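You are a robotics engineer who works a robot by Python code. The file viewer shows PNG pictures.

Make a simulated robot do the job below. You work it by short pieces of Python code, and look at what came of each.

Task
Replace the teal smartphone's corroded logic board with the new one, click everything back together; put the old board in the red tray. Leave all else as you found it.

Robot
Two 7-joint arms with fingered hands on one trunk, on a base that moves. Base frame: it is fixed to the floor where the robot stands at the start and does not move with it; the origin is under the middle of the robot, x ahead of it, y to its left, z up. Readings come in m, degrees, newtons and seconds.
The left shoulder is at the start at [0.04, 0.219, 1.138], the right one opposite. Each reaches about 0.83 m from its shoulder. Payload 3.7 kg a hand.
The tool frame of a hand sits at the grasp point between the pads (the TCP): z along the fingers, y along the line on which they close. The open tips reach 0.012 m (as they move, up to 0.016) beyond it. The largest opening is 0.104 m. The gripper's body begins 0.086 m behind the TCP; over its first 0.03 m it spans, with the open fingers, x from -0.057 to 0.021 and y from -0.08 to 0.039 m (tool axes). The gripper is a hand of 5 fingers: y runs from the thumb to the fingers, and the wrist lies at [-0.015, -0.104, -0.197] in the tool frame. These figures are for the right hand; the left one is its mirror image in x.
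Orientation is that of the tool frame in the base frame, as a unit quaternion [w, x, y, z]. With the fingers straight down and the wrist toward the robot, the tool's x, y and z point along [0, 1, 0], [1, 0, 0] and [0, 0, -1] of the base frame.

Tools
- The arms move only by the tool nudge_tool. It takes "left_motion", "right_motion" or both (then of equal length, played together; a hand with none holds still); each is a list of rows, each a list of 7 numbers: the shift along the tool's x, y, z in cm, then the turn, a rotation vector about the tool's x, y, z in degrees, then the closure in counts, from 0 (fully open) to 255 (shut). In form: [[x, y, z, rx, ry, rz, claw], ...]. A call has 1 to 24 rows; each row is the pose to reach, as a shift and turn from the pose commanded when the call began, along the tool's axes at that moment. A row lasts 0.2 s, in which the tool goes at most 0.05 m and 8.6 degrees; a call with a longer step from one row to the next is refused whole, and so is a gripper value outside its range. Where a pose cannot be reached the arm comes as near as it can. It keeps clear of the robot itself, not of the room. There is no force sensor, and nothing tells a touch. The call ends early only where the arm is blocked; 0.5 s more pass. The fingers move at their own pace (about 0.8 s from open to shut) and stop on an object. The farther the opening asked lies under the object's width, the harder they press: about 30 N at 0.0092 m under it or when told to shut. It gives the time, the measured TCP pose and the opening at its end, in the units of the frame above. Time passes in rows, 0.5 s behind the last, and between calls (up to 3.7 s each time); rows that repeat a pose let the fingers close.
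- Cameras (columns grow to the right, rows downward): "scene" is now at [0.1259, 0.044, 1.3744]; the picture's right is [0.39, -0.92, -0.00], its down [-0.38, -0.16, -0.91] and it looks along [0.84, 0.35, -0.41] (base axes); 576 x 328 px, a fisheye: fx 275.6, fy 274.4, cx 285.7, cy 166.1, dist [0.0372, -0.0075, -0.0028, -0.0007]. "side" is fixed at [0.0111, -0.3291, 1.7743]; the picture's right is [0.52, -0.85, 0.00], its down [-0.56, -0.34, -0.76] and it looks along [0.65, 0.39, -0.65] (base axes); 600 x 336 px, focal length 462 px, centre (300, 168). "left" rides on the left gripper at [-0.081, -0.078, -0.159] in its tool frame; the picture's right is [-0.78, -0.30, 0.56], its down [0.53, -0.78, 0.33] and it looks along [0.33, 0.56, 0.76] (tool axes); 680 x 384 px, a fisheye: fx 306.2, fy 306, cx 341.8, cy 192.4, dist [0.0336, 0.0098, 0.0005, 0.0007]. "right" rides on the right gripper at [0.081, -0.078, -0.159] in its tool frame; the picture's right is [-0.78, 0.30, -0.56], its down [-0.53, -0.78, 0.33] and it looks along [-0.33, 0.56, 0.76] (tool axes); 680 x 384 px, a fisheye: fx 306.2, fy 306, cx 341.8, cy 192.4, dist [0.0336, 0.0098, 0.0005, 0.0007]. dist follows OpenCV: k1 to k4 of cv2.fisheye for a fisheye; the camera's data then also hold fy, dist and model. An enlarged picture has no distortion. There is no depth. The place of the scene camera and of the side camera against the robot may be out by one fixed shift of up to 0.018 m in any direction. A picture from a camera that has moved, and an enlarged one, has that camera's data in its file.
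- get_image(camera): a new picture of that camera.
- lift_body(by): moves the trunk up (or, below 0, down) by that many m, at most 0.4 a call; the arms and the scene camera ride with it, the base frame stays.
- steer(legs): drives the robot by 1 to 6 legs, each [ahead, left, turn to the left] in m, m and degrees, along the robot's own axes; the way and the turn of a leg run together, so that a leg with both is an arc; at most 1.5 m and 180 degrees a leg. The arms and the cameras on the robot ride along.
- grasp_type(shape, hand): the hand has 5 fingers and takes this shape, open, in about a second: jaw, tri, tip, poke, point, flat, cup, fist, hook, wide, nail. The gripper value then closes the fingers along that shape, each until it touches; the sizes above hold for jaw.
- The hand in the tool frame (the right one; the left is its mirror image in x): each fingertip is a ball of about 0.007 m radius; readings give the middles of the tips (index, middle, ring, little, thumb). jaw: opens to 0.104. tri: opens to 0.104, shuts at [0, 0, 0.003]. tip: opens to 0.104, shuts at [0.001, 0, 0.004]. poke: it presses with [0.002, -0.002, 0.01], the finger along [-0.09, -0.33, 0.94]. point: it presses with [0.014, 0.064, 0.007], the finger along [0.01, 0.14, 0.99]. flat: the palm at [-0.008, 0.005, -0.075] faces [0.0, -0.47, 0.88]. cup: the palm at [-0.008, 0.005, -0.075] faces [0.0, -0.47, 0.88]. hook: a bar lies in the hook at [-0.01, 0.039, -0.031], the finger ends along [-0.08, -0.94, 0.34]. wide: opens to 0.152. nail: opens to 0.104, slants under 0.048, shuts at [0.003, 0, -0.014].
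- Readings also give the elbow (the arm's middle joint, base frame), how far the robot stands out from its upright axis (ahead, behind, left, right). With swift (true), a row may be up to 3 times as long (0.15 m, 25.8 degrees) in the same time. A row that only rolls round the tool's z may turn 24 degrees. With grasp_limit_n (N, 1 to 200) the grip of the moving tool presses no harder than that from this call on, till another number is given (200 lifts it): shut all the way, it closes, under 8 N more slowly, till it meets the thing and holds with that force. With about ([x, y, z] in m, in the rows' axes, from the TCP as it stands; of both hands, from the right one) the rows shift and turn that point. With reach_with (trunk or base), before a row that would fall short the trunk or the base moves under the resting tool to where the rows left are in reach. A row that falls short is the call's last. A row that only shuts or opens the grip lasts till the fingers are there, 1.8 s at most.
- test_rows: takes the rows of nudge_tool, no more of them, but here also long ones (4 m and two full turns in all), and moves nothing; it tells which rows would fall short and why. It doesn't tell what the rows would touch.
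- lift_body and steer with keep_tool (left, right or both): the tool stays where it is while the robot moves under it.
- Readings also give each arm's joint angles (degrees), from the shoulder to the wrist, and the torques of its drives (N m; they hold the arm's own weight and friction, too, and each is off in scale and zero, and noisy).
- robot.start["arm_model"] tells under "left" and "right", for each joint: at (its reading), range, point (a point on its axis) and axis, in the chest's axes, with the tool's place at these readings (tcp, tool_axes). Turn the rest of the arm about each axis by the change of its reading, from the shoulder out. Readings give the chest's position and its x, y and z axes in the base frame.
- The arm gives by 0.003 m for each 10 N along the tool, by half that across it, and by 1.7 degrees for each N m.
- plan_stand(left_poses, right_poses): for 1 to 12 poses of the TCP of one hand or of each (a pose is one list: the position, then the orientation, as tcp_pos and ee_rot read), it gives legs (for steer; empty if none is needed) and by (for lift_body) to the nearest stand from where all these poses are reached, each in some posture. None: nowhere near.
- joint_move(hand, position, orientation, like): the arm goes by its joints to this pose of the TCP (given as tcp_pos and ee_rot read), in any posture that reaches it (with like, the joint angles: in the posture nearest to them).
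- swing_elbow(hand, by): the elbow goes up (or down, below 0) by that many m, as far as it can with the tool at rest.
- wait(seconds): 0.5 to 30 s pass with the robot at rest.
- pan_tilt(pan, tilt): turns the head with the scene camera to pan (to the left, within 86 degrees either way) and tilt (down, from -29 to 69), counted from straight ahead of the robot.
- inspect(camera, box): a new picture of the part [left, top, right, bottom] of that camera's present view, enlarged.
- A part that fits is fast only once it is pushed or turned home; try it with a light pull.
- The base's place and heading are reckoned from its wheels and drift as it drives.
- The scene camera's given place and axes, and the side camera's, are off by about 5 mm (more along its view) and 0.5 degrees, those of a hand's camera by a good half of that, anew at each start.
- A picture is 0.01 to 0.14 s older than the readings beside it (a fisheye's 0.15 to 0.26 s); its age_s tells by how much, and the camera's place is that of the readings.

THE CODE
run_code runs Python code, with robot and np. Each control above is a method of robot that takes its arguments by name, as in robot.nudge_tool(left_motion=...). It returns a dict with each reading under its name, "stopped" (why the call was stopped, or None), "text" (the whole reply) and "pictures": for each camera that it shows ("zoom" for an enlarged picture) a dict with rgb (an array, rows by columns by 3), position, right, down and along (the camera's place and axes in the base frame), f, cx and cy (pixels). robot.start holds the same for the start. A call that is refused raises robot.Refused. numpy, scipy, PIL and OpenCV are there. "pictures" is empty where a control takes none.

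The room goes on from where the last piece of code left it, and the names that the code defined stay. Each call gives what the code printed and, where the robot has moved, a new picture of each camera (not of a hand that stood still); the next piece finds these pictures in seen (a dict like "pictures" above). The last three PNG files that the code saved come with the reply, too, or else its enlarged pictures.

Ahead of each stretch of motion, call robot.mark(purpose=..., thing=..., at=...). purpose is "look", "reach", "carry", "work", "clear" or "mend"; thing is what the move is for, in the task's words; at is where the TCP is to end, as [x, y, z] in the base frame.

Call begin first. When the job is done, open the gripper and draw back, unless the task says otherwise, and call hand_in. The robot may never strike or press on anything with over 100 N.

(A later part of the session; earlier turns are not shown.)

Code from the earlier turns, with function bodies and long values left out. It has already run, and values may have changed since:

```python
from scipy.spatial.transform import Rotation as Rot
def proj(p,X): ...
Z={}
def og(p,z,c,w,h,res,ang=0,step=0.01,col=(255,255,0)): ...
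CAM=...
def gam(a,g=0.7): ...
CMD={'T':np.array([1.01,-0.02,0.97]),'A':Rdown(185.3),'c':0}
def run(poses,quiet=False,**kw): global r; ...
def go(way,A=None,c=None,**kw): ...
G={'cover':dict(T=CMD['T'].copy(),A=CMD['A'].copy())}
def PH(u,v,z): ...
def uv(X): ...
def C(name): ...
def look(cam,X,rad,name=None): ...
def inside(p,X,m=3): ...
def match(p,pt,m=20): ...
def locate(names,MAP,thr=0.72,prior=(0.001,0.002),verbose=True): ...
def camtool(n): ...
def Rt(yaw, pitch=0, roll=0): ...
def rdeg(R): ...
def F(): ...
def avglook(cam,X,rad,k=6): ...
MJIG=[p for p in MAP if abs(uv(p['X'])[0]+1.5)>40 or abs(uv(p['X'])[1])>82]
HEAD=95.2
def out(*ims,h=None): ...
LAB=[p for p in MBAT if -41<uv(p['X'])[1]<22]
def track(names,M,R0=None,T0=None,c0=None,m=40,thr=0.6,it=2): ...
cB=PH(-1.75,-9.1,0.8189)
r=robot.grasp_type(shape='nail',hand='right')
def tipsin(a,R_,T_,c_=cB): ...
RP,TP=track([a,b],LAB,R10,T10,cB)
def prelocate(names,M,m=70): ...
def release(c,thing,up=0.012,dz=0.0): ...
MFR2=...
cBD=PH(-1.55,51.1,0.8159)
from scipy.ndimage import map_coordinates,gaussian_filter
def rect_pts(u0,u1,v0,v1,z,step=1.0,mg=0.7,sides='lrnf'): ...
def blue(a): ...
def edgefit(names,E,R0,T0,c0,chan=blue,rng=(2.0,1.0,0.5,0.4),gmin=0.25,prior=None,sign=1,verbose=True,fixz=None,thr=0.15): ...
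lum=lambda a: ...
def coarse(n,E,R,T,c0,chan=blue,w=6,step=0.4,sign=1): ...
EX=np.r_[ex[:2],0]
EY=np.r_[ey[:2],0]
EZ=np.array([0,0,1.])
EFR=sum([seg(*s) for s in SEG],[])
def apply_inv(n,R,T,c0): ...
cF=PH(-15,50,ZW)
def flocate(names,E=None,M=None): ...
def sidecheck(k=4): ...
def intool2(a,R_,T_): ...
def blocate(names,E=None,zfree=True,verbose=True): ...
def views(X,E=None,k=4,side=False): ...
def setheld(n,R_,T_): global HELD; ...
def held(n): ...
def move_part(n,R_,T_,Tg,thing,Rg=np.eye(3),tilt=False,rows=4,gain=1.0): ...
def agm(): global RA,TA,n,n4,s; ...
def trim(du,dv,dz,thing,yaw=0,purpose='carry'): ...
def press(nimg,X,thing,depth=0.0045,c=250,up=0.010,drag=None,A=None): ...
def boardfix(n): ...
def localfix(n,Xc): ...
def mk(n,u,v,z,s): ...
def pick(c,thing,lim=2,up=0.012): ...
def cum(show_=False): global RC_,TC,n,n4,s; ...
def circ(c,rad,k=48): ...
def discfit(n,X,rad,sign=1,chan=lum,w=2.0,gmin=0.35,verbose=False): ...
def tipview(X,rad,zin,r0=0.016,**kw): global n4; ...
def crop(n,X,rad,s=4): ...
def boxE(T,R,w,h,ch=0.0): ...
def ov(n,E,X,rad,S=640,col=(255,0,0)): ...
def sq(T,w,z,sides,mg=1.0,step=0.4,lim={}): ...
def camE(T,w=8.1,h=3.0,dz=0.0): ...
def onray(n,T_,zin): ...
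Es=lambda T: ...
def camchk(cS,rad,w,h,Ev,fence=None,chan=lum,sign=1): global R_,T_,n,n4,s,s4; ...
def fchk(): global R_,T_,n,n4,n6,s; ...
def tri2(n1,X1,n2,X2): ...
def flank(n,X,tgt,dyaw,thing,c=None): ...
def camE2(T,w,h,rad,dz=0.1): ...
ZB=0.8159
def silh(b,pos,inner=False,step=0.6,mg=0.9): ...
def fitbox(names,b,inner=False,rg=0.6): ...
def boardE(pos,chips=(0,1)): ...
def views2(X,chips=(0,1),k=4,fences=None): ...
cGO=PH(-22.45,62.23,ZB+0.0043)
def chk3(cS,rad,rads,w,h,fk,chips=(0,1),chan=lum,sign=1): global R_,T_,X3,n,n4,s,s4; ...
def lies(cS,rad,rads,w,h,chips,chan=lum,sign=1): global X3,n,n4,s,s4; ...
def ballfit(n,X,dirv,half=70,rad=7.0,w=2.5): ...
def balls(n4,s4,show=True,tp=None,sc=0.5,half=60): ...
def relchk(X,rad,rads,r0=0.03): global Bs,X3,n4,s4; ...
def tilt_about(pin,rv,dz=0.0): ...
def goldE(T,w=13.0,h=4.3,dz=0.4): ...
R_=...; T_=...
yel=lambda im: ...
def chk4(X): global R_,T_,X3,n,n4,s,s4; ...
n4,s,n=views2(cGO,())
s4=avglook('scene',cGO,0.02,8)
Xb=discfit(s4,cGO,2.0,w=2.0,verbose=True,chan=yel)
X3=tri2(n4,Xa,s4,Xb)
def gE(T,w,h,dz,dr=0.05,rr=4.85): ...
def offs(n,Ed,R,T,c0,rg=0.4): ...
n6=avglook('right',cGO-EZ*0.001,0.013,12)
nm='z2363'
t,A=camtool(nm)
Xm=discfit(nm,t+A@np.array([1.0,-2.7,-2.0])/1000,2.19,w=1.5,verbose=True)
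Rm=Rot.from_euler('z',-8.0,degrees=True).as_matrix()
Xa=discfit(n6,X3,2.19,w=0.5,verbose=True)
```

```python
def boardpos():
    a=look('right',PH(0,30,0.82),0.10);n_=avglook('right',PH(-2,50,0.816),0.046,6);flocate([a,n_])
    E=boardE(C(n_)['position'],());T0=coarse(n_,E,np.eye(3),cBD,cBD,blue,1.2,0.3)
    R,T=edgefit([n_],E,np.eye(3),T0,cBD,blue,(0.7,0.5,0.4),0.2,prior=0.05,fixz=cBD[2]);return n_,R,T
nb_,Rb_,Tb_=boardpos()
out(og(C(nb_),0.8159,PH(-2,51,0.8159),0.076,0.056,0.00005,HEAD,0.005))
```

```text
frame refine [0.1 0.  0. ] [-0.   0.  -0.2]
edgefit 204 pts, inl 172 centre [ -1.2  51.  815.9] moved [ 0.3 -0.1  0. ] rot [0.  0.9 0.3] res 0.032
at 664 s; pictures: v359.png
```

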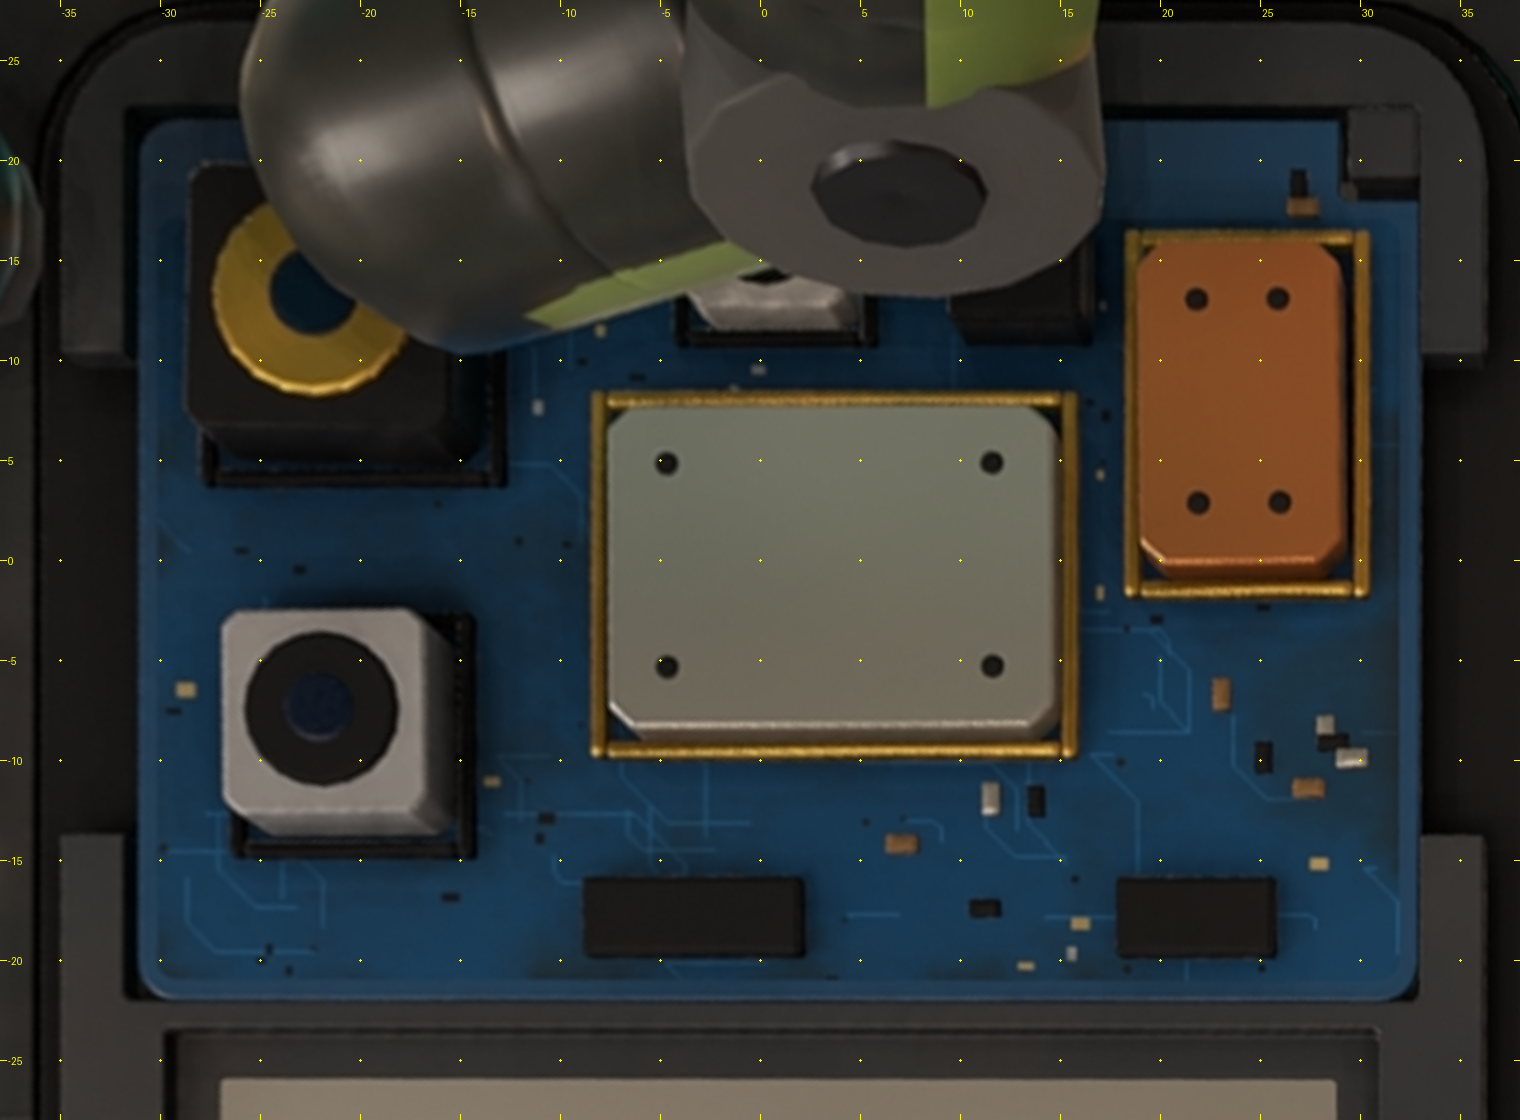

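```python
sb=avglook('scene',PH(-2,48,0.816),0.046,10)
T0=coarse(sb,EFR,np.eye(3),cF,cF,lum,3.0,0.3);R,T=edgefit([sb],EFR,np.eye(3),T0,cF,lum,(0.8,0.6,0.5),0.05,prior=0.002,fixz=cF[2]);apply_inv(sb,R,T,cF)
for nm in (nb_,sb):
    E=boardE(C(nm)['position'],())
    for lab,sel in (('left',lambda u:u<-13),('mid',lambda u:-13<u<5),('right',lambda u:u>5)):
        Es_=[e for e in E if sel(uv(e[0])[0])];c0=np.mean([e[0] for e in Es_],0);c0[2]=ZB
        print(CAM[nm],lab,end=' ');edgefit([nm],Es_,np.eye(3),c0+EX*0.0003,c0,blue,(0.7,0.5,0.4),0.15,prior=0.0005,fixz=ZB)
out(og(C(sb),0.8159,PH(-2,51,0.8159),0.076,0.056,0.00007,HEAD,0.005))
```

```text
edgefit 293 pts, inl 199 centre [-16.   50.  816.1] moved [-1.  0.  0.] rot [-0.  -0.   0.4] res 0.09
right left edgefit 130 pts, inl 119 centre [-22.2  53.4 815.9] moved [ 0.3 -0.1  0. ] rot [ 0.  -0.  -0.1] res 0.042
right mid edgefit 40 pts, inl 40 centre [ -5.1  33.  815.9] moved [ 0.4 -0.1  0. ] rot [ 0. -0.  0.] res 0.012
right right edgefit 30 pts, inl 30 centre [ 19.9  33.  815.9] moved [ 0.5 -0.1  0. ] rot [ 0. -0.  0.] res 0.017
scene left edgefit 114 pts, inl 103 centre [-21.5  53.6 815.9] moved [1.  0.1 0. ] rot [ 0.   0.  -0.3] res 0.059
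scene mid edgefit 33 pts, inl 22 centre [ -4.8  32.9 815.9] moved [ 0.7 -0.2  0. ] rot [-0.   0.  -2.1] res 0.092
scene right edgefit 25 pts, inl 15 centre [ 20.2  32.7 815.9] moved [ 0.8 -0.4  0. ] rot [-0.   0.   0.4] res 0.099
at 664 s; pictures: v360.png
```

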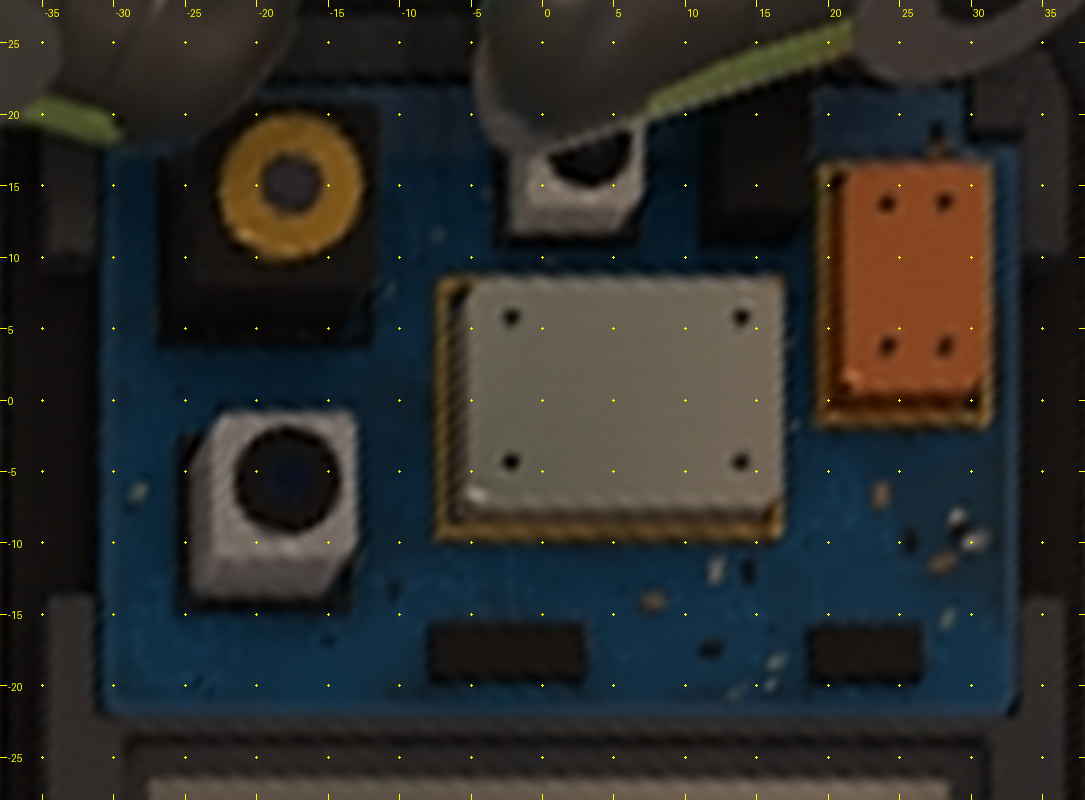

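```python
n4,s,n=views2(cGO,())
P=press(n4,cGO+EY*0.0003,'gold camera',depth=0.006,A=Rt(HEAD+90))
print(G['bat_ok'],G['bat_park'],uv(TP),rdeg(RP),uv(cB))
a=look('right',PH(0,30,0.82),0.10);nb1=avglook('right',PH(0,-15,0.82),0.065,4);sb1=avglook('scene',PH(0,-15,0.82),0.075,6)
out(gam(Z[nb1]['rgb']),gam(Z[sb1]['rgb']),h=900)
```

```text
right board refine [ 0.4 -0.2  0.4] [0.  0.5 0. ]
scene board refine [0.9 0.  0. ] [ 0.  -0.  -0.1]
t 665.7 stop None tcp [1.0396 0.1332 0.8101] err mm [-1.1 -0.4  2.3] deg [0.07 0.25 0.12] w 0.0022 
  tips [0.0047, 0.0035, -0.0168] [-0.0089, -0.0038, -0.0552] [0.0037, -0.0093, -0.0161] 
  q [70.0, 49.9, -80.2, 60.4, 119.6, -72.8, -86.2] tau [9.58, 2.08, 4.19, 1.47, 0.36, -0.18, -0.04] chest [0.7906, -0.4239, 1.139]
  F [-2.  -1.1 -5. ]
{'T': array([1.0648, 0.1209, 0.8252]), 'A': array([[ 0.0346, -0.9982, -0.0488],
       [-0.9994, -0.0345, -0.0017],
       [ 0.    ,  0.0488, -0.9988]]), 'note': 'pre c=113, tips 1.75 above top at z=-6.6, v -4.5, close 145 @3.5N'} {'T': array([1.0743, 0.0374, 0.8152]), 'A': array([[ 0.0573, -0.9972, -0.0488],
       [-0.9984, -0.0572, -0.0028],
       [-0.    ,  0.0488, -0.9988]]), 'cam': (array([1.0716, 0.0387, 0.8164]), array([[ 0.0515, -0.9974, -0.0496],
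       [-0.9987, -0.0513, -0.0058],
       [ 0.0033,  0.0498, -0.9988]])), 'part': (array([[ 0.9999,  0.0057, -0.0129],
       [-0.0051,  0.9989,  0.0465],
       [ 0.0132, -0.0465,  0.9988]]), array([1.0709, 0.0437, 0.8217]))} [  3.8 -27.8 821.8] [-2.1 -0.  -0.3] [ -1.7  -9.1 818.9]
at 666 s; pictures: scene, right, side, v361.png
```

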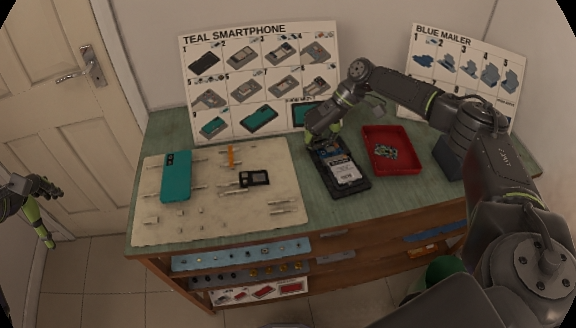

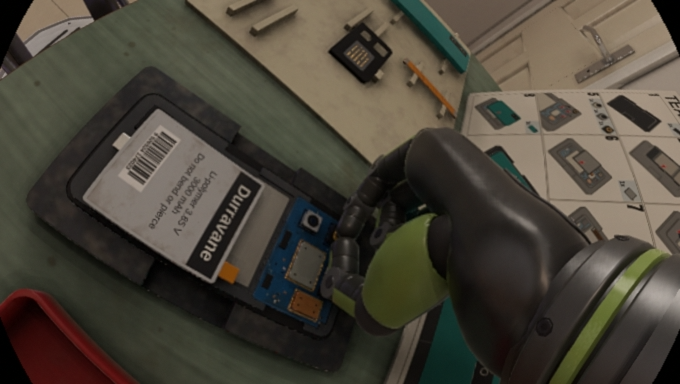

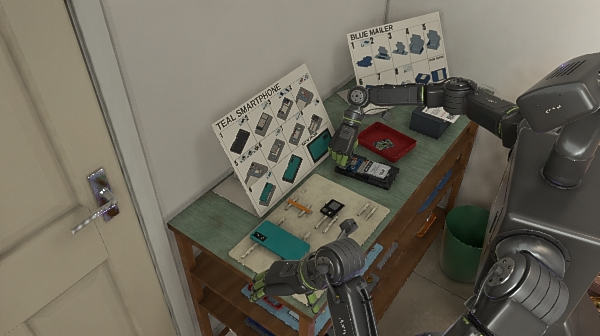

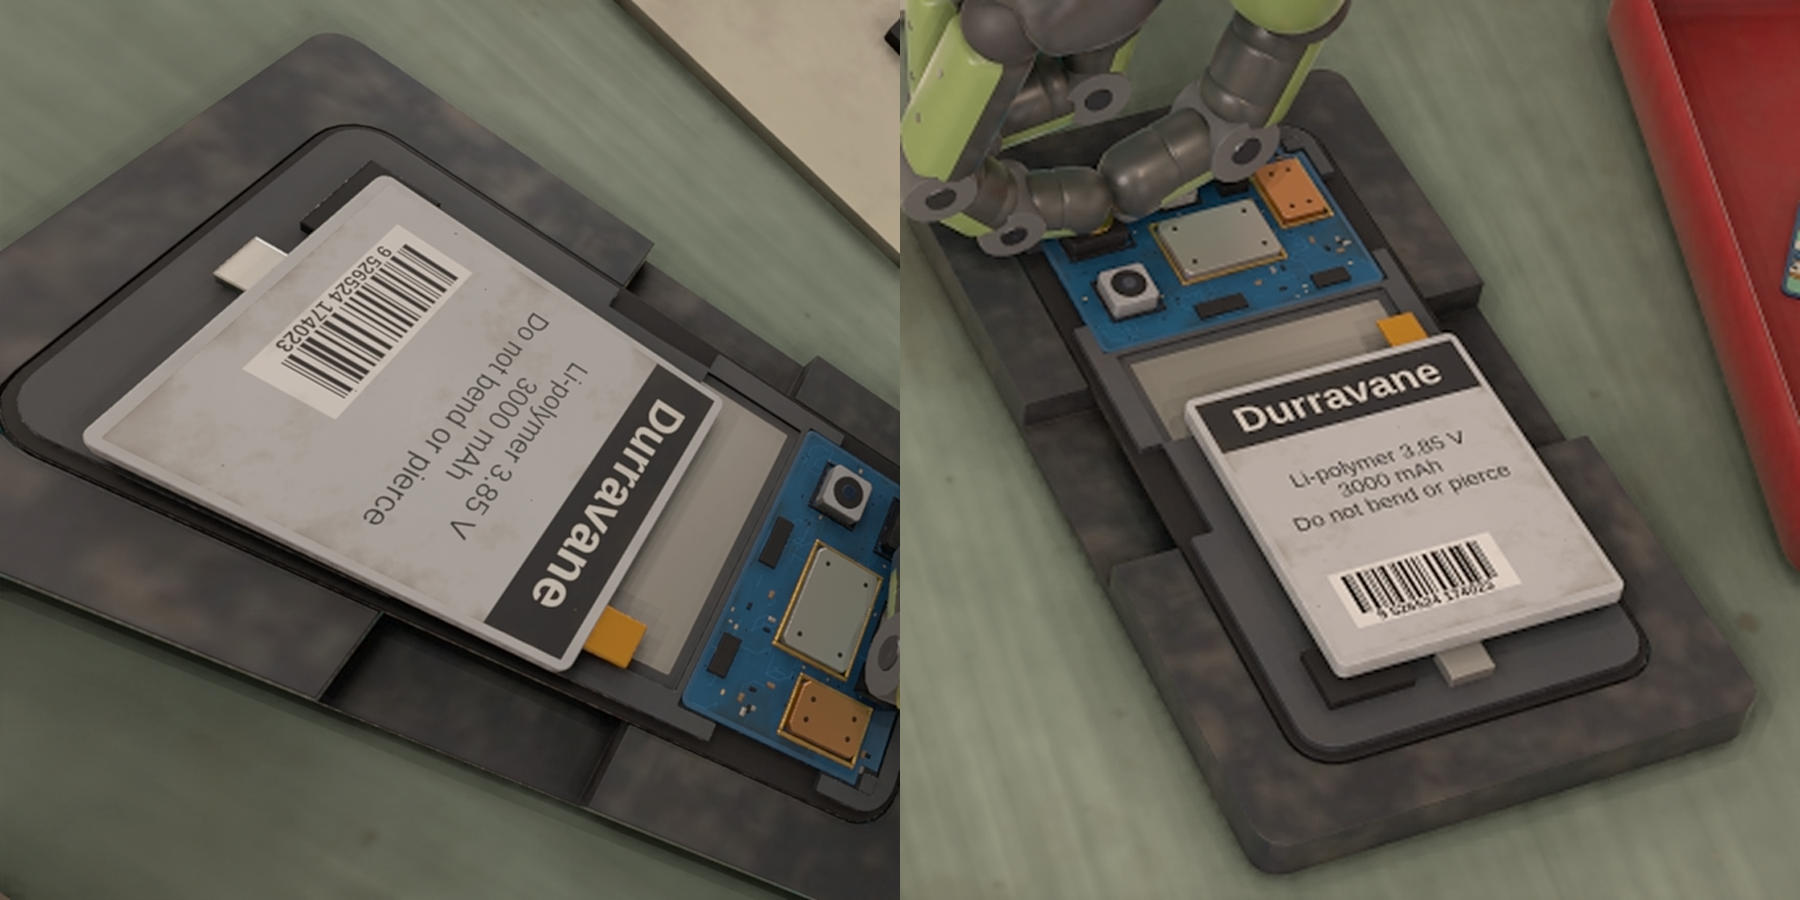

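```python
nb0=avglook('right',PH(-2,50,0.816),0.046,4);flocate([a,nb0])
RP2,TP2=track([nb1],LAB,RP,TP,cB)
out(og(C(nb1),0.8161,PH(0,-15,0.8161),0.09,0.125,0.0001,HEAD,0.005))
A_=G['bat_park']['cam'][1];print(A_.T@(G['bat_park']['part'][1]-G['bat_park']['cam'][0])*1000)
```

```text
frame refine [0.1 0.  0. ] [-0.   0.  -0.3]
track 15 obs; centre [  4.  -27.5 821.7] moved [  5.7 -18.4   2.8] rot [-2.4  0.2 -0.3] res 0.1
[-4.9553  0.7356 -5.2673]
at 666 s; pictures: v362.png
```

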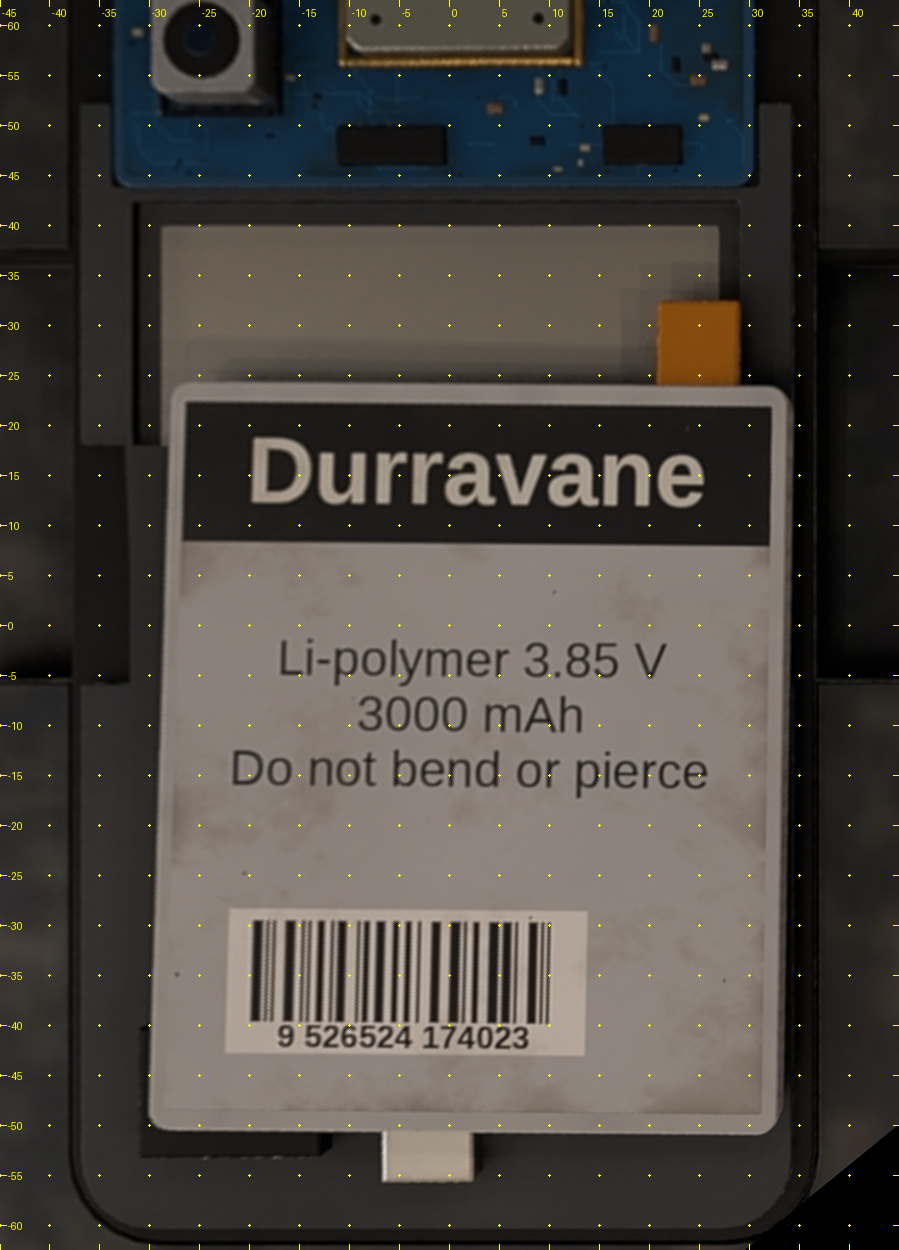

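```python
def partcam(n,R,T,c0):
    p=C(n);q=dict(p);q['position']=R.T@(p['position']-T)+c0
    for key in('right','down','along'): q[key]=R.T@p[key]
    return q
def edge1(p,kind,c,a,b,z,rg=1.0,chan=lum,sg=0):
    g=gaussian_filter(chan(p['rgb']),1.0);s_=np.arange(-rg,rg+.001,0.04);acc=0
    for tt in np.linspace(a,b,30):
        X=PH(c,tt,z) if kind=='u' else PH(tt,c,z);N=EX if kind=='u' else EY
        q=proj(p,X+N*s_[:,None]/1000);acc=acc+map_coordinates(g,[q[:,1],q[:,0]],order=1,mode='nearest')
    d=(acc[6:]-acc[:-6])/30;d2=d*sg if sg else abs(d);j=np.argmax(d2);sm=s_[3:-3];w=np.clip(d2-0.5*d2[j],0,None)*(abs(sm-sm[j])<0.35)
    return round(float(c+(w*sm).sum()/w.sum()),2),round(float(d[j]),2)
q=partcam(nb1,RP2,TP2,cB);zt=cB[2]
print('band l',edge1(q,'u',-30,13,24,zt,1.0,sg=-1),'band r',edge1(q,'u',27,13,24,zt,1.2,sg=1),'band far',edge1(q,'v',25.5,-28,-20,zt,1.2,sg=1))
print('body l',edge1(q,'u',-31.6,-30,10,zt,1.0,sg=1),'far',edge1(q,'v',27,-25,10,zt,1.2,sg=-1),'near',edge1(q,'v',-45.3,5,25,zt,1.5,sg=1))
p=C(nb1)
print('bay l',edge1(p,'u',-31.6,10,24,0.8161,1.0,sg=-1),'bay r',edge1(p,'u',29,20,26,0.8161,1.0,sg=1),'bay far',edge1(p,'v',27.5,-28,15,0.8161,1.0,sg=1))
out(og(q,zt,cB,0.072,0.095,0.00008,HEAD,0.005))
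```

```text
band l (-29.93, -0.32) band r (26.84, 0.53) band far (24.99, 0.38)
body l (-31.61, 0.3) far (26.98, -0.27) near (-44.92, 0.51)
bay l (-31.85, -0.27) bay r (28.96, 0.08) bay far (27.63, 0.04)
at 666 s; pictures: v363.png
```

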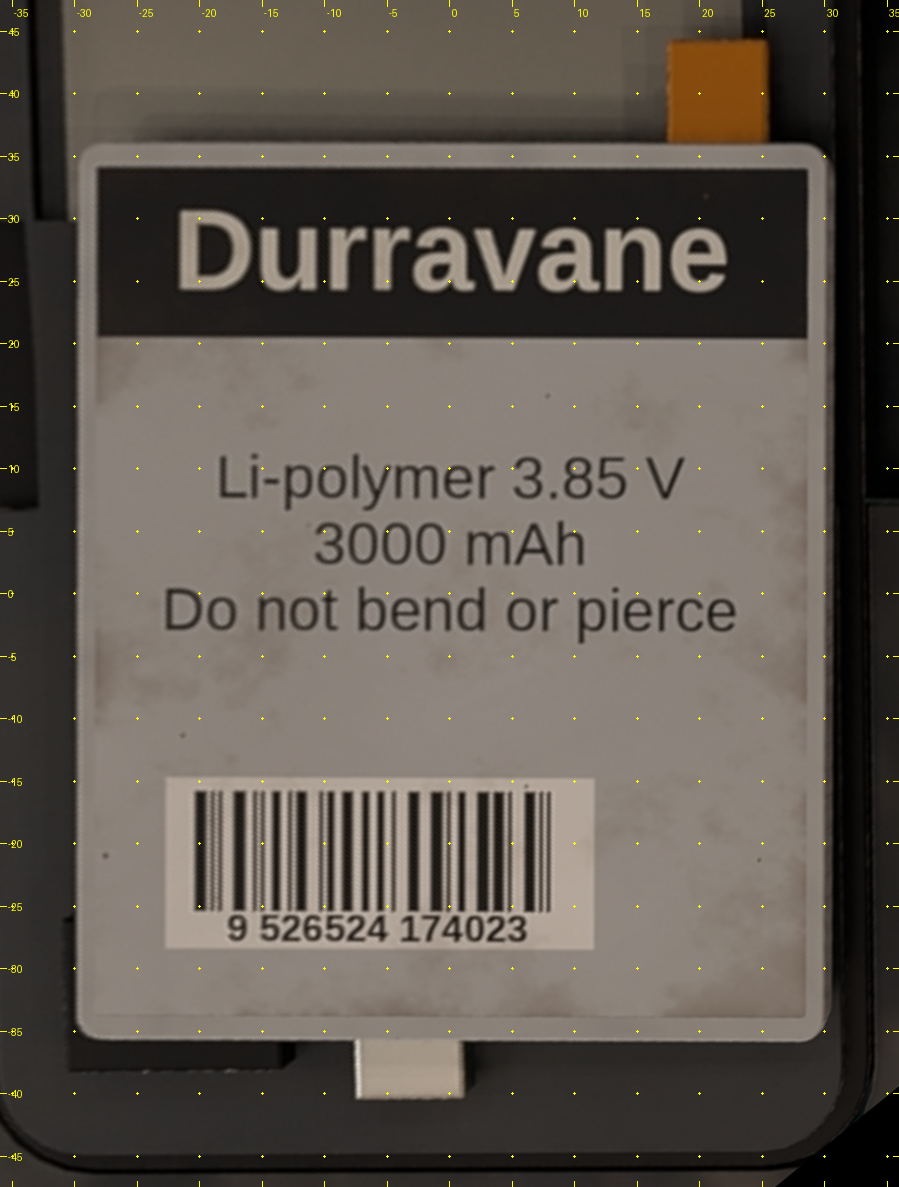

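```python
RP,TP=RP2,TP2;cBt=cB+(EX*0.1+EY*0.25)/1000
ABt=Rot.from_euler('z',-0.3,degrees=True).as_matrix()@G['bat_park']['A']
BIN=np.array([-2.5,0.7,-5.3])
P=TP-ABt@BIN/1000+np.array([0.0022,-0.0010,-0.0006]);print(P)
robot.mark(purpose='reach',thing='battery',at=[float(x) for x in P])
P0=CMD['T'].copy();Ph=P+EZ*0.007
go([[P0[0],P0[1],0.842],[P[0],P[1]+0.008,0.842],Ph],ABt,113,n=12,rad=0.02,cl=(0.2,0.7),grasp_limit_n=3.5)
def batview(R0,T0,k=3,show=True,E=None):
    global a,n,s,R_,T_
    a=look('right',PH(0,-5,0.82),0.11);n=avglook('right',PH(0,-15,0.82),0.06,k);n0=avglook('right',PH(0,35,0.816),0.05,k)
    prelocate([a,n],MJIG+MFR2);locate([a,n,n0],MJIG+MFR2,0.62,prior=(0.003,0.002))
    R_,T_=track([n],LAB,R0,T0,cB);intool2(n,R_,T_);tipsin(n,R_,T_);print('to bay',np.round(uv(T_)-uv(cBt),2))
    s=avglook('scene',PH(0,-15,0.82),0.07,4)
    if show: out(gam(Z[n]['rgb']),gam(Z[s]['rgb']),h=800)
batview(RP,TP)
```

```text
[1.0736 0.0406 0.8158]
t 668.6 stop None tcp [1.0707 0.0392 0.8214] err mm [-2.9 -1.4 -1.4] deg [-0.01  0.04 -0.07] w 0.0579 
  tips [-0.0002, 0.0359, -0.0067] [-0.0088, -0.0044, -0.0473] [-0.0002, -0.0378, -0.008] 
  q [64.9, 69.8, -79.9, 86.3, 123.1, -66.1, -83.5] tau [8.69, 5.31, 6.79, 1.45, 0.46, 0.02, 0.02] chest [0.791, -0.4238, 1.1387]
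locate right 18 patches; offset [ 4.42 -0.92  0.24  1.15 -0.36 -0.98] median res 0.40
track 14 obs; centre [  3.7 -27.6 821.7] moved [  5.4 -18.5   2.8] rot [-2.6  0.1 -0.4] res 0.2
centre in tool [-1.73  0.43  2.37] u axis [ 0.    -0.999 -0.046] v axis [-0.999 -0.002  0.048]
tips in part frame [-35.1  -2.   10.6] [38.6 -1.9  8.5]
to bay [  5.3 -18.7   2.8]
at 669 s; pictures: scene, right, side, v364.png
```

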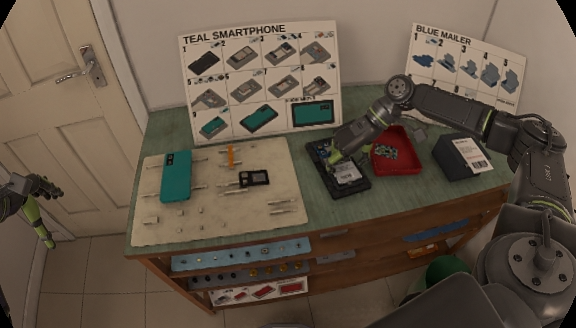

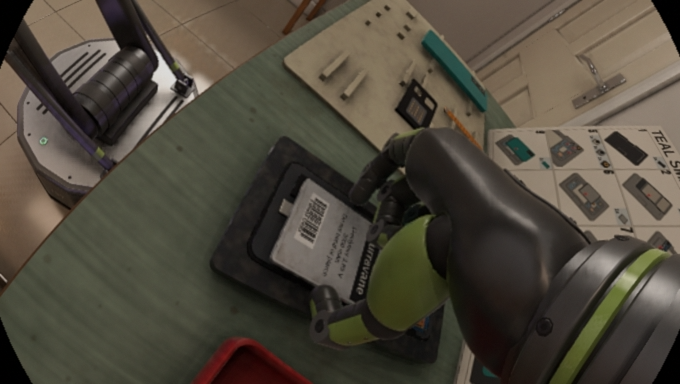

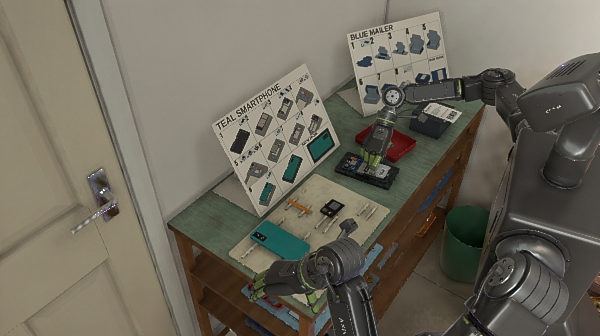

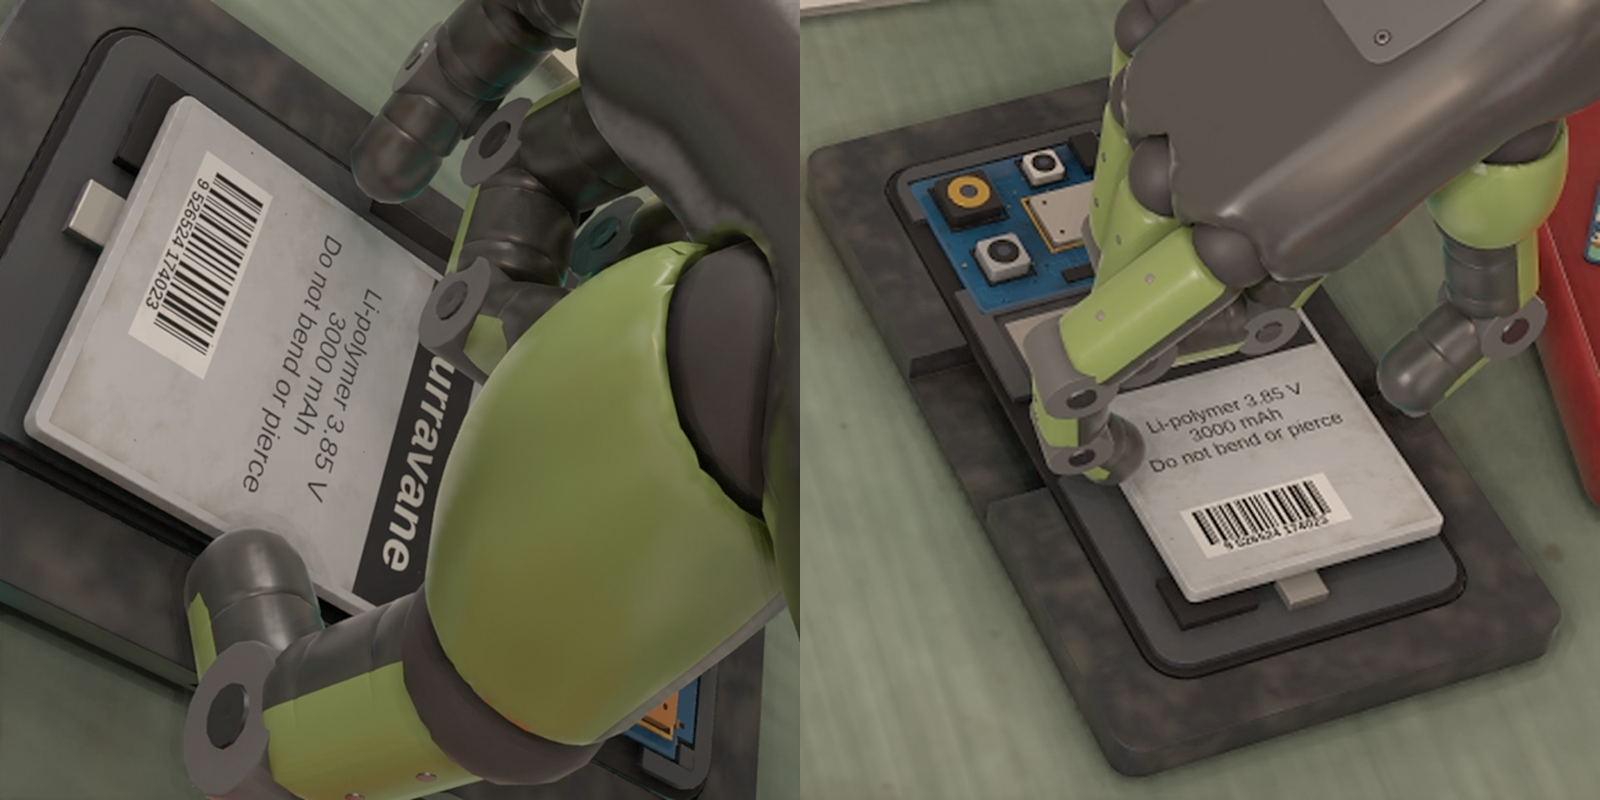

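```python
def scene_on(s,M,R,T,c0):
    """shift the scene camera so that the patches M (part at R,T) fall where they are seen"""
    for it in range(2):
        q=partcam(s,R,T,c0);d=[]
        for pt in M:
            if not inside(q,np.array([pt['X']+[a_*0.005,b_*0.005,0] for a_ in(-1,1) for b_ in(-1,1)])): continue
            mm=match(q,pt,40 if it==0 else 14)
            if mm and mm[1]>0.6: d.append(np.array(mm[0])-pt['X'])
        d=np.array(d);m=np.median(d,0);apply_inv(s,np.eye(3),c0+R@m,c0)
    print('scene on',len(d),np.round(m*1000,2),np.round(d.std(0)*1000,2))
s=avglook('scene',PH(3,-27,0.822),0.055,6);scene_on(s,LAB,R_,T_,cB)
n4=avglook('right',PH(3,-30,0.83),0.055,4)
def balls2(n4,s4,R_,T_,c_,sc=1.2,half=50):
    t,A=camtool(n4);tp=np.array(r['right_fingertips']);ims=[];res=[]
    for i,sg in ((0,-1),(4,1)):
        X=t+A@(tp[i]+[0,-0.0005,-0.0005]);dv=A@np.array([0,sg,0.6])
        Xa_,Ea,ka=ballfit(n4,X,dv,60);Xb_,Eb,kb=ballfit(s4,Xa_,dv,60,w=2.5);X3_=tri2(n4,Xa_,s4,Xb_);res.append(X3_)
        print(ka,kb,'ball in tool',np.round(A.T@(X3_-t)*1000,2),'reading',tp[i]*1000,'in part',np.round(uv(c_+R_.T@(X3_-T_))-uv(c_),2));ims+=[ov(n4,Ea,X3_,0.016,480),ov(s4,Eb,X3_,0.016,480)]
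    out(*ims);return res
Bs=balls2(n4,s,R_,T_,cB)
```

```text
scene on 11 [0.02 0.04 0.  ] [0.14 0.11 0.  ]
gap 0.5 angle 57.8
37 36 ball in tool [-0.7  35.29 -7.43] reading [-0.2 35.9 -6.7] in part [-34.4  -1.6  11.3]
gap 0.76 angle 43.4
29 29 ball in tool [ -0.34 -36.68  -8.22] reading [ -0.2 -37.8  -8. ] in part [37.5 -1.8  8.8]
at 669 s; pictures: v365.png
```

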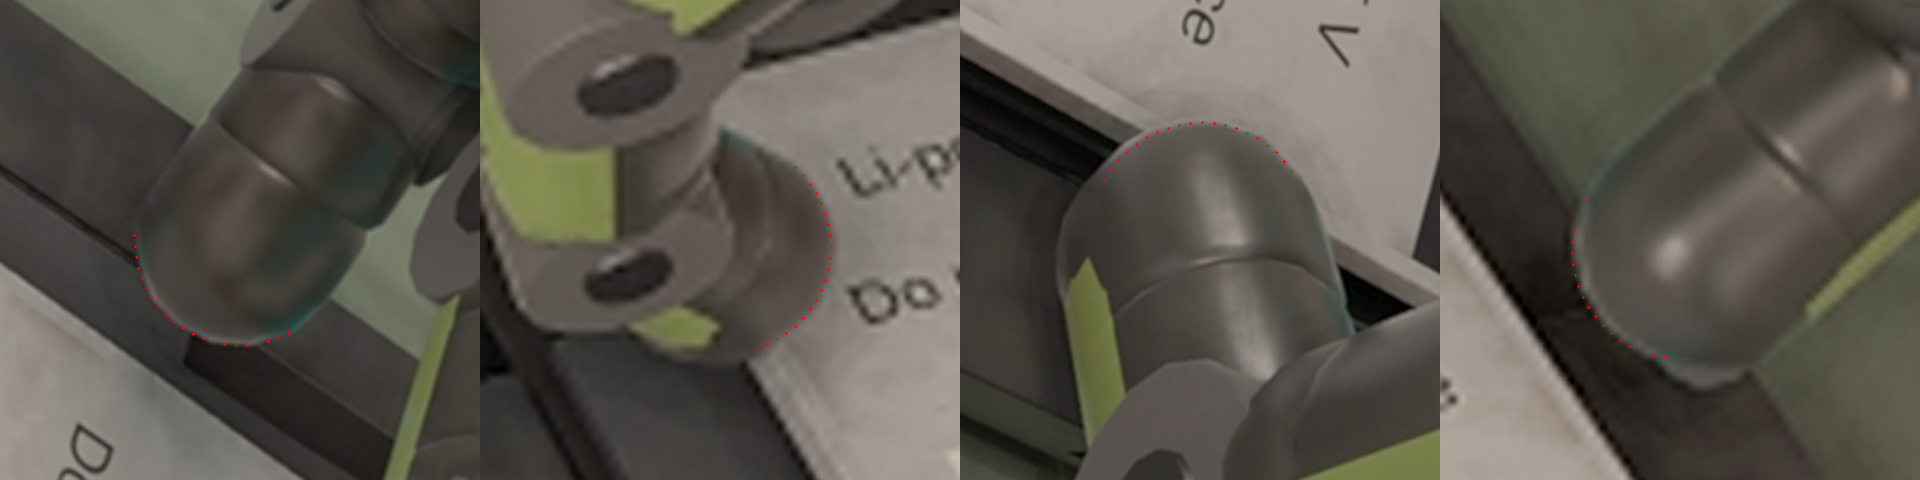

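```python
d=(EX*-1.3+EY*-0.4+EZ*-5.5)/1000;P0=CMD['T'].copy()
robot.mark(purpose='reach',thing='battery',at=[float(x) for x in P0+d-EZ*0.002])
run([(P0+d*[0.7,0.7,0.1],CMD['A'],101),(P0+d*[1,1,0.4],CMD['A'],101),(P0+d*[1,1,0.8],CMD['A'],101),(P0+d,CMD['A'],101)]);F()
def bat2(R0,T0):
    global s,n4,Bs
    batview(R0,T0,show=False);s=avglook('scene',T_,0.055,6);scene_on(s,LAB,R_,T_,cB);n4=avglook('right',T_+EZ*0.004,0.055,4);Bs=balls2(n4,s,R_,T_,cB)
bat2(R_,T_)
```

```text
t 669.6 stop None tcp [1.0707 0.0404 0.8204] err mm [-1.6  0.3  3.1] deg [ 0.24 -0.2  -0.07] w 0.0625 
  tips [0.0001, 0.0388, -0.0026] [-0.0088, -0.0044, -0.0473] [0.0005, -0.039, -0.0043] 
  q [64.7, 69.4, -79.9, 86.2, 122.7, -65.8, -83.4] tau [6.56, 4.48, 4.73, 0.89, -0.05, 0.34, -0.11] chest [0.7907, -0.424, 1.1396]
  F [-1.6  1.2 -7.7]
locate right 19 patches; offset [2.25 0.55 0.71 1.02 1.01 0.43] median res 0.46
track 13 obs; centre [  3.5 -27.4 821.5] moved [  5.2 -18.3   2.6] rot [-2.1  0.1 -0.6] res 0.15
centre in tool [-2.05 -1.11 -1.94] u axis [ 0.004 -0.999 -0.043] v axis [-0.999 -0.005  0.04 ]
tips in part frame [-39.9  -2.4   2.3] [37.9 -2.4  0.6]
to bay [  5.1 -18.5   2.6]
scene on 11 [ 0. -0.  0.] [0.06 0.08 0.  ]
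gap 0.03 angle 57.3
39 25 ball in tool [-0.58 38.13 -3.78] reading [ 0.1 38.8 -2.6] in part [-39.2  -1.8   3.4]
gap 0.52 angle 42.4
31 30 ball in tool [  0.2  -38.42  -4.51] reading [  0.5 -39.   -4.3] in part [37.3 -2.2  0.9]
at 670 s; pictures: scene, right, side, v366.png
```

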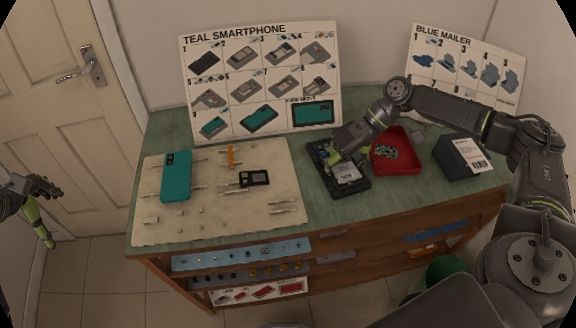

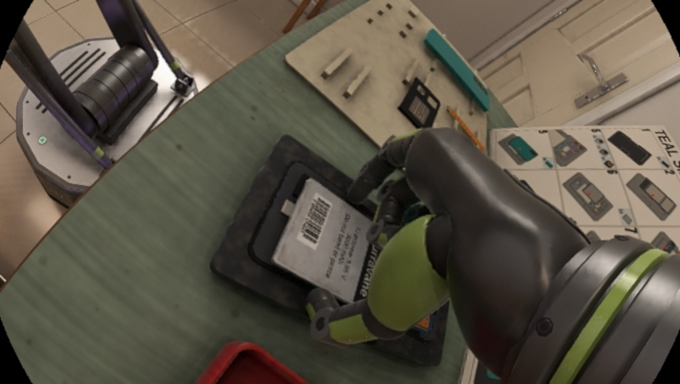

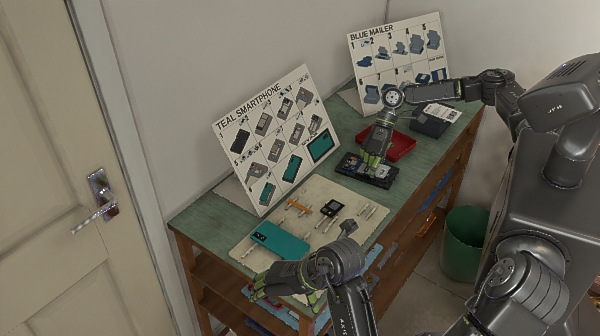

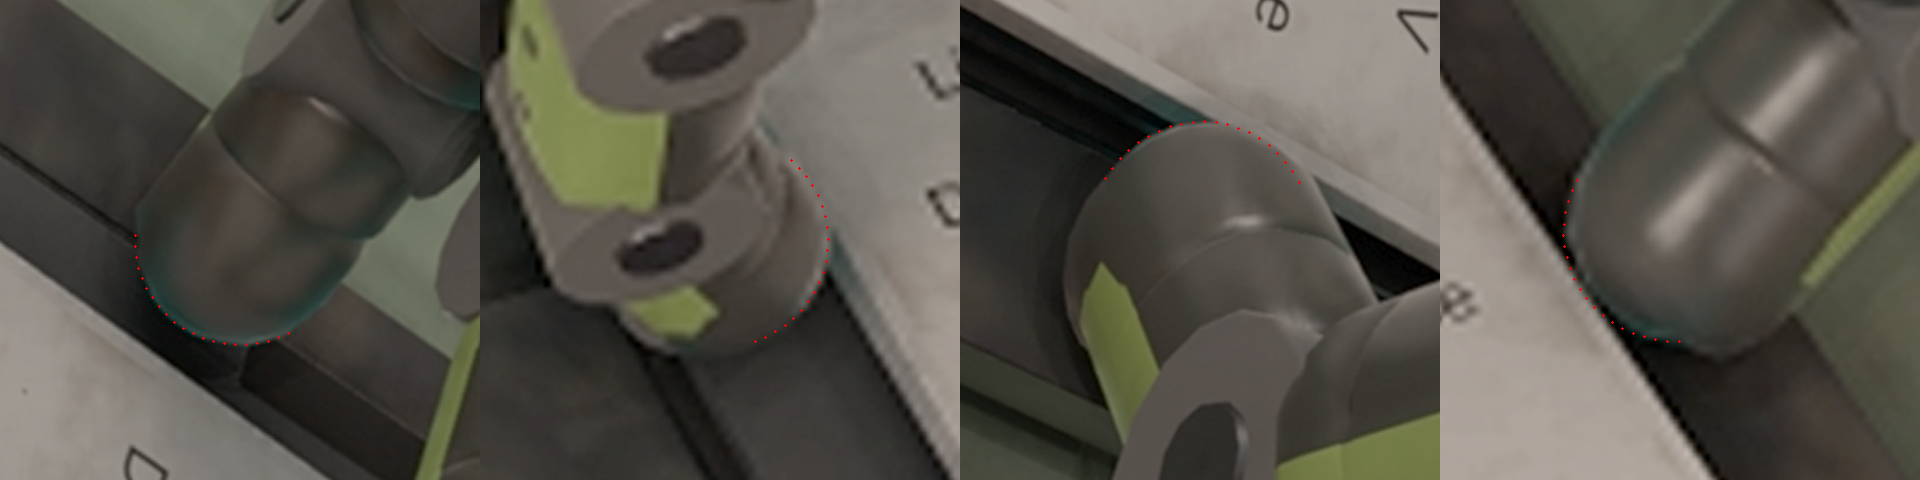

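```python
d=(EX*1.0+EZ*2.6)/1000;P0=CMD['T'].copy()
robot.mark(purpose='reach',thing='battery',at=[float(x) for x in P0+d])
run([(P0+d*[0.3,0.3,1],CMD['A'],101),(P0+d,CMD['A'],111),(P0+d*[1,1,0.45],CMD['A'],111),(P0+d*[1,1,0.25],CMD['A'],111)]);F()
bat2(R_,T_)
```

```text
t 670.8 stop None tcp [1.0713 0.0386 0.8183] err mm [-2.  -1.6  0.3] deg [-0.1   0.28 -0.14] w 0.0603 
  tips [0.0005, 0.0337, -0.004] [-0.0089, -0.004, -0.0536] [-0.0003, -0.0357, -0.0056] 
  q [64.3, 69.6, -79.8, 85.7, 123.5, -66.1, -84.0] tau [7.28, 4.94, 5.9, 1.15, 0.31, 0.15, -0.05] chest [0.7909, -0.4236, 1.1396]
  F [-1.2  0.3 -3.9]
locate right 19 patches; offset [ 0.88 -0.25  0.8   2.16  0.18 -0.43] median res 0.44
track 13 obs; centre [  3.8 -27.5 821.4] moved [  5.5 -18.4   2.5] rot [-2.8 -0.6 -0.2] res 0.2
centre in tool [-2.74 -0.1  -2.98] u axis [-0.003 -0.998 -0.063] v axis [-0.999  0.     0.046]
tips in part frame [-33.7  -3.3   3. ] [35.6 -2.6  0.2]
to bay [  5.4 -18.6   2.5]
scene on 11 [ 0. -0.  0.] [0.09 0.08 0.  ]
gap 0.65 angle 57.1
22 14 ball in tool [-0.51 33.52 -4.3 ] reading [ 0.5 33.7 -4. ] in part [-33.5  -2.3   3.3]
gap 1.84 angle 43.6
30 29 ball in tool [  0.31 -36.04  -6.78] reading [ -0.3 -35.7  -5.6] in part [36.1 -3.2  1.4]
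at 671 s; pictures: scene, side, v367.png
```

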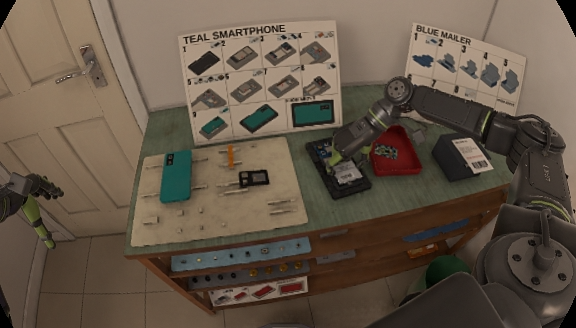

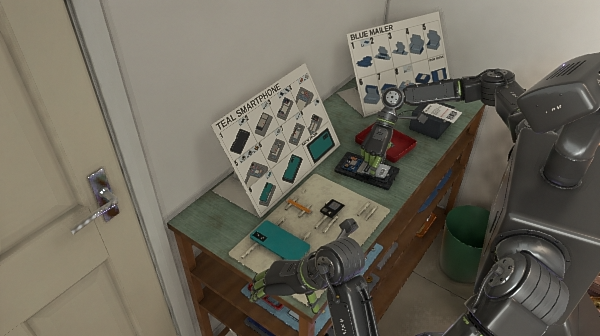

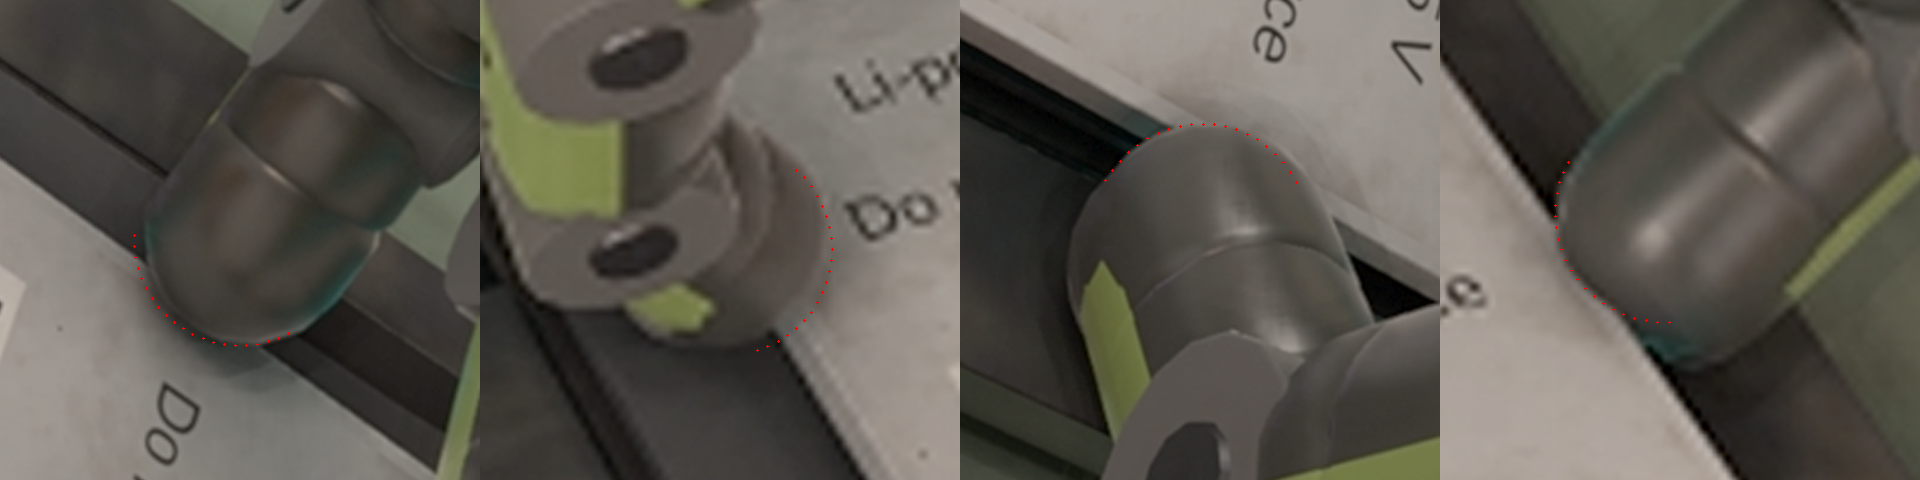

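```python
XI=T_+R_@(EX*-0.034-EY*0.0025)+EZ*0.002;XT=T_+R_@(EX*0.036-EY*0.0025)+EZ*0.001
i1=avglook('right',XI,0.02,4);i2=avglook('scene',XI,0.025,6);i3=avglook('side',XI,0.035,8);i4=avglook('right',XT,0.02,4);i5=avglook('scene',XT,0.025,6)
EBT=[((e[0]-cB)@R_.T+T_,e[1]) for e in rect_pts(-31.61,28.51,-44.92,26.98,cB[2],1.0,2)]
out(np.vstack([np.hstack([ov(i1,EBT,XI,0.018),ov(i2,EBT,XI,0.022),ov(i3,[],XI,0.033)]),np.hstack([ov(i4,EBT,XT,0.018),ov(i5,EBT,XT,0.022),np.zeros((640,640,3),np.uint8)])]))
print(r['right_fingertips'],{k:v for k,v in r.items() if 'grip' in k or 'width' in k or 'open' in k})
```

```text
[[0.0005, 0.0337, -0.004], [-0.0089, -0.004, -0.0536], [-0.0248, -0.0059, -0.061], [-0.0376, -0.0077, -0.0669], [-0.0003, -0.0357, -0.0056]] {'left_gripper_width': 0.1033, 'right_gripper_width': 0.0603}
at 671 s; pictures: v368.png
```

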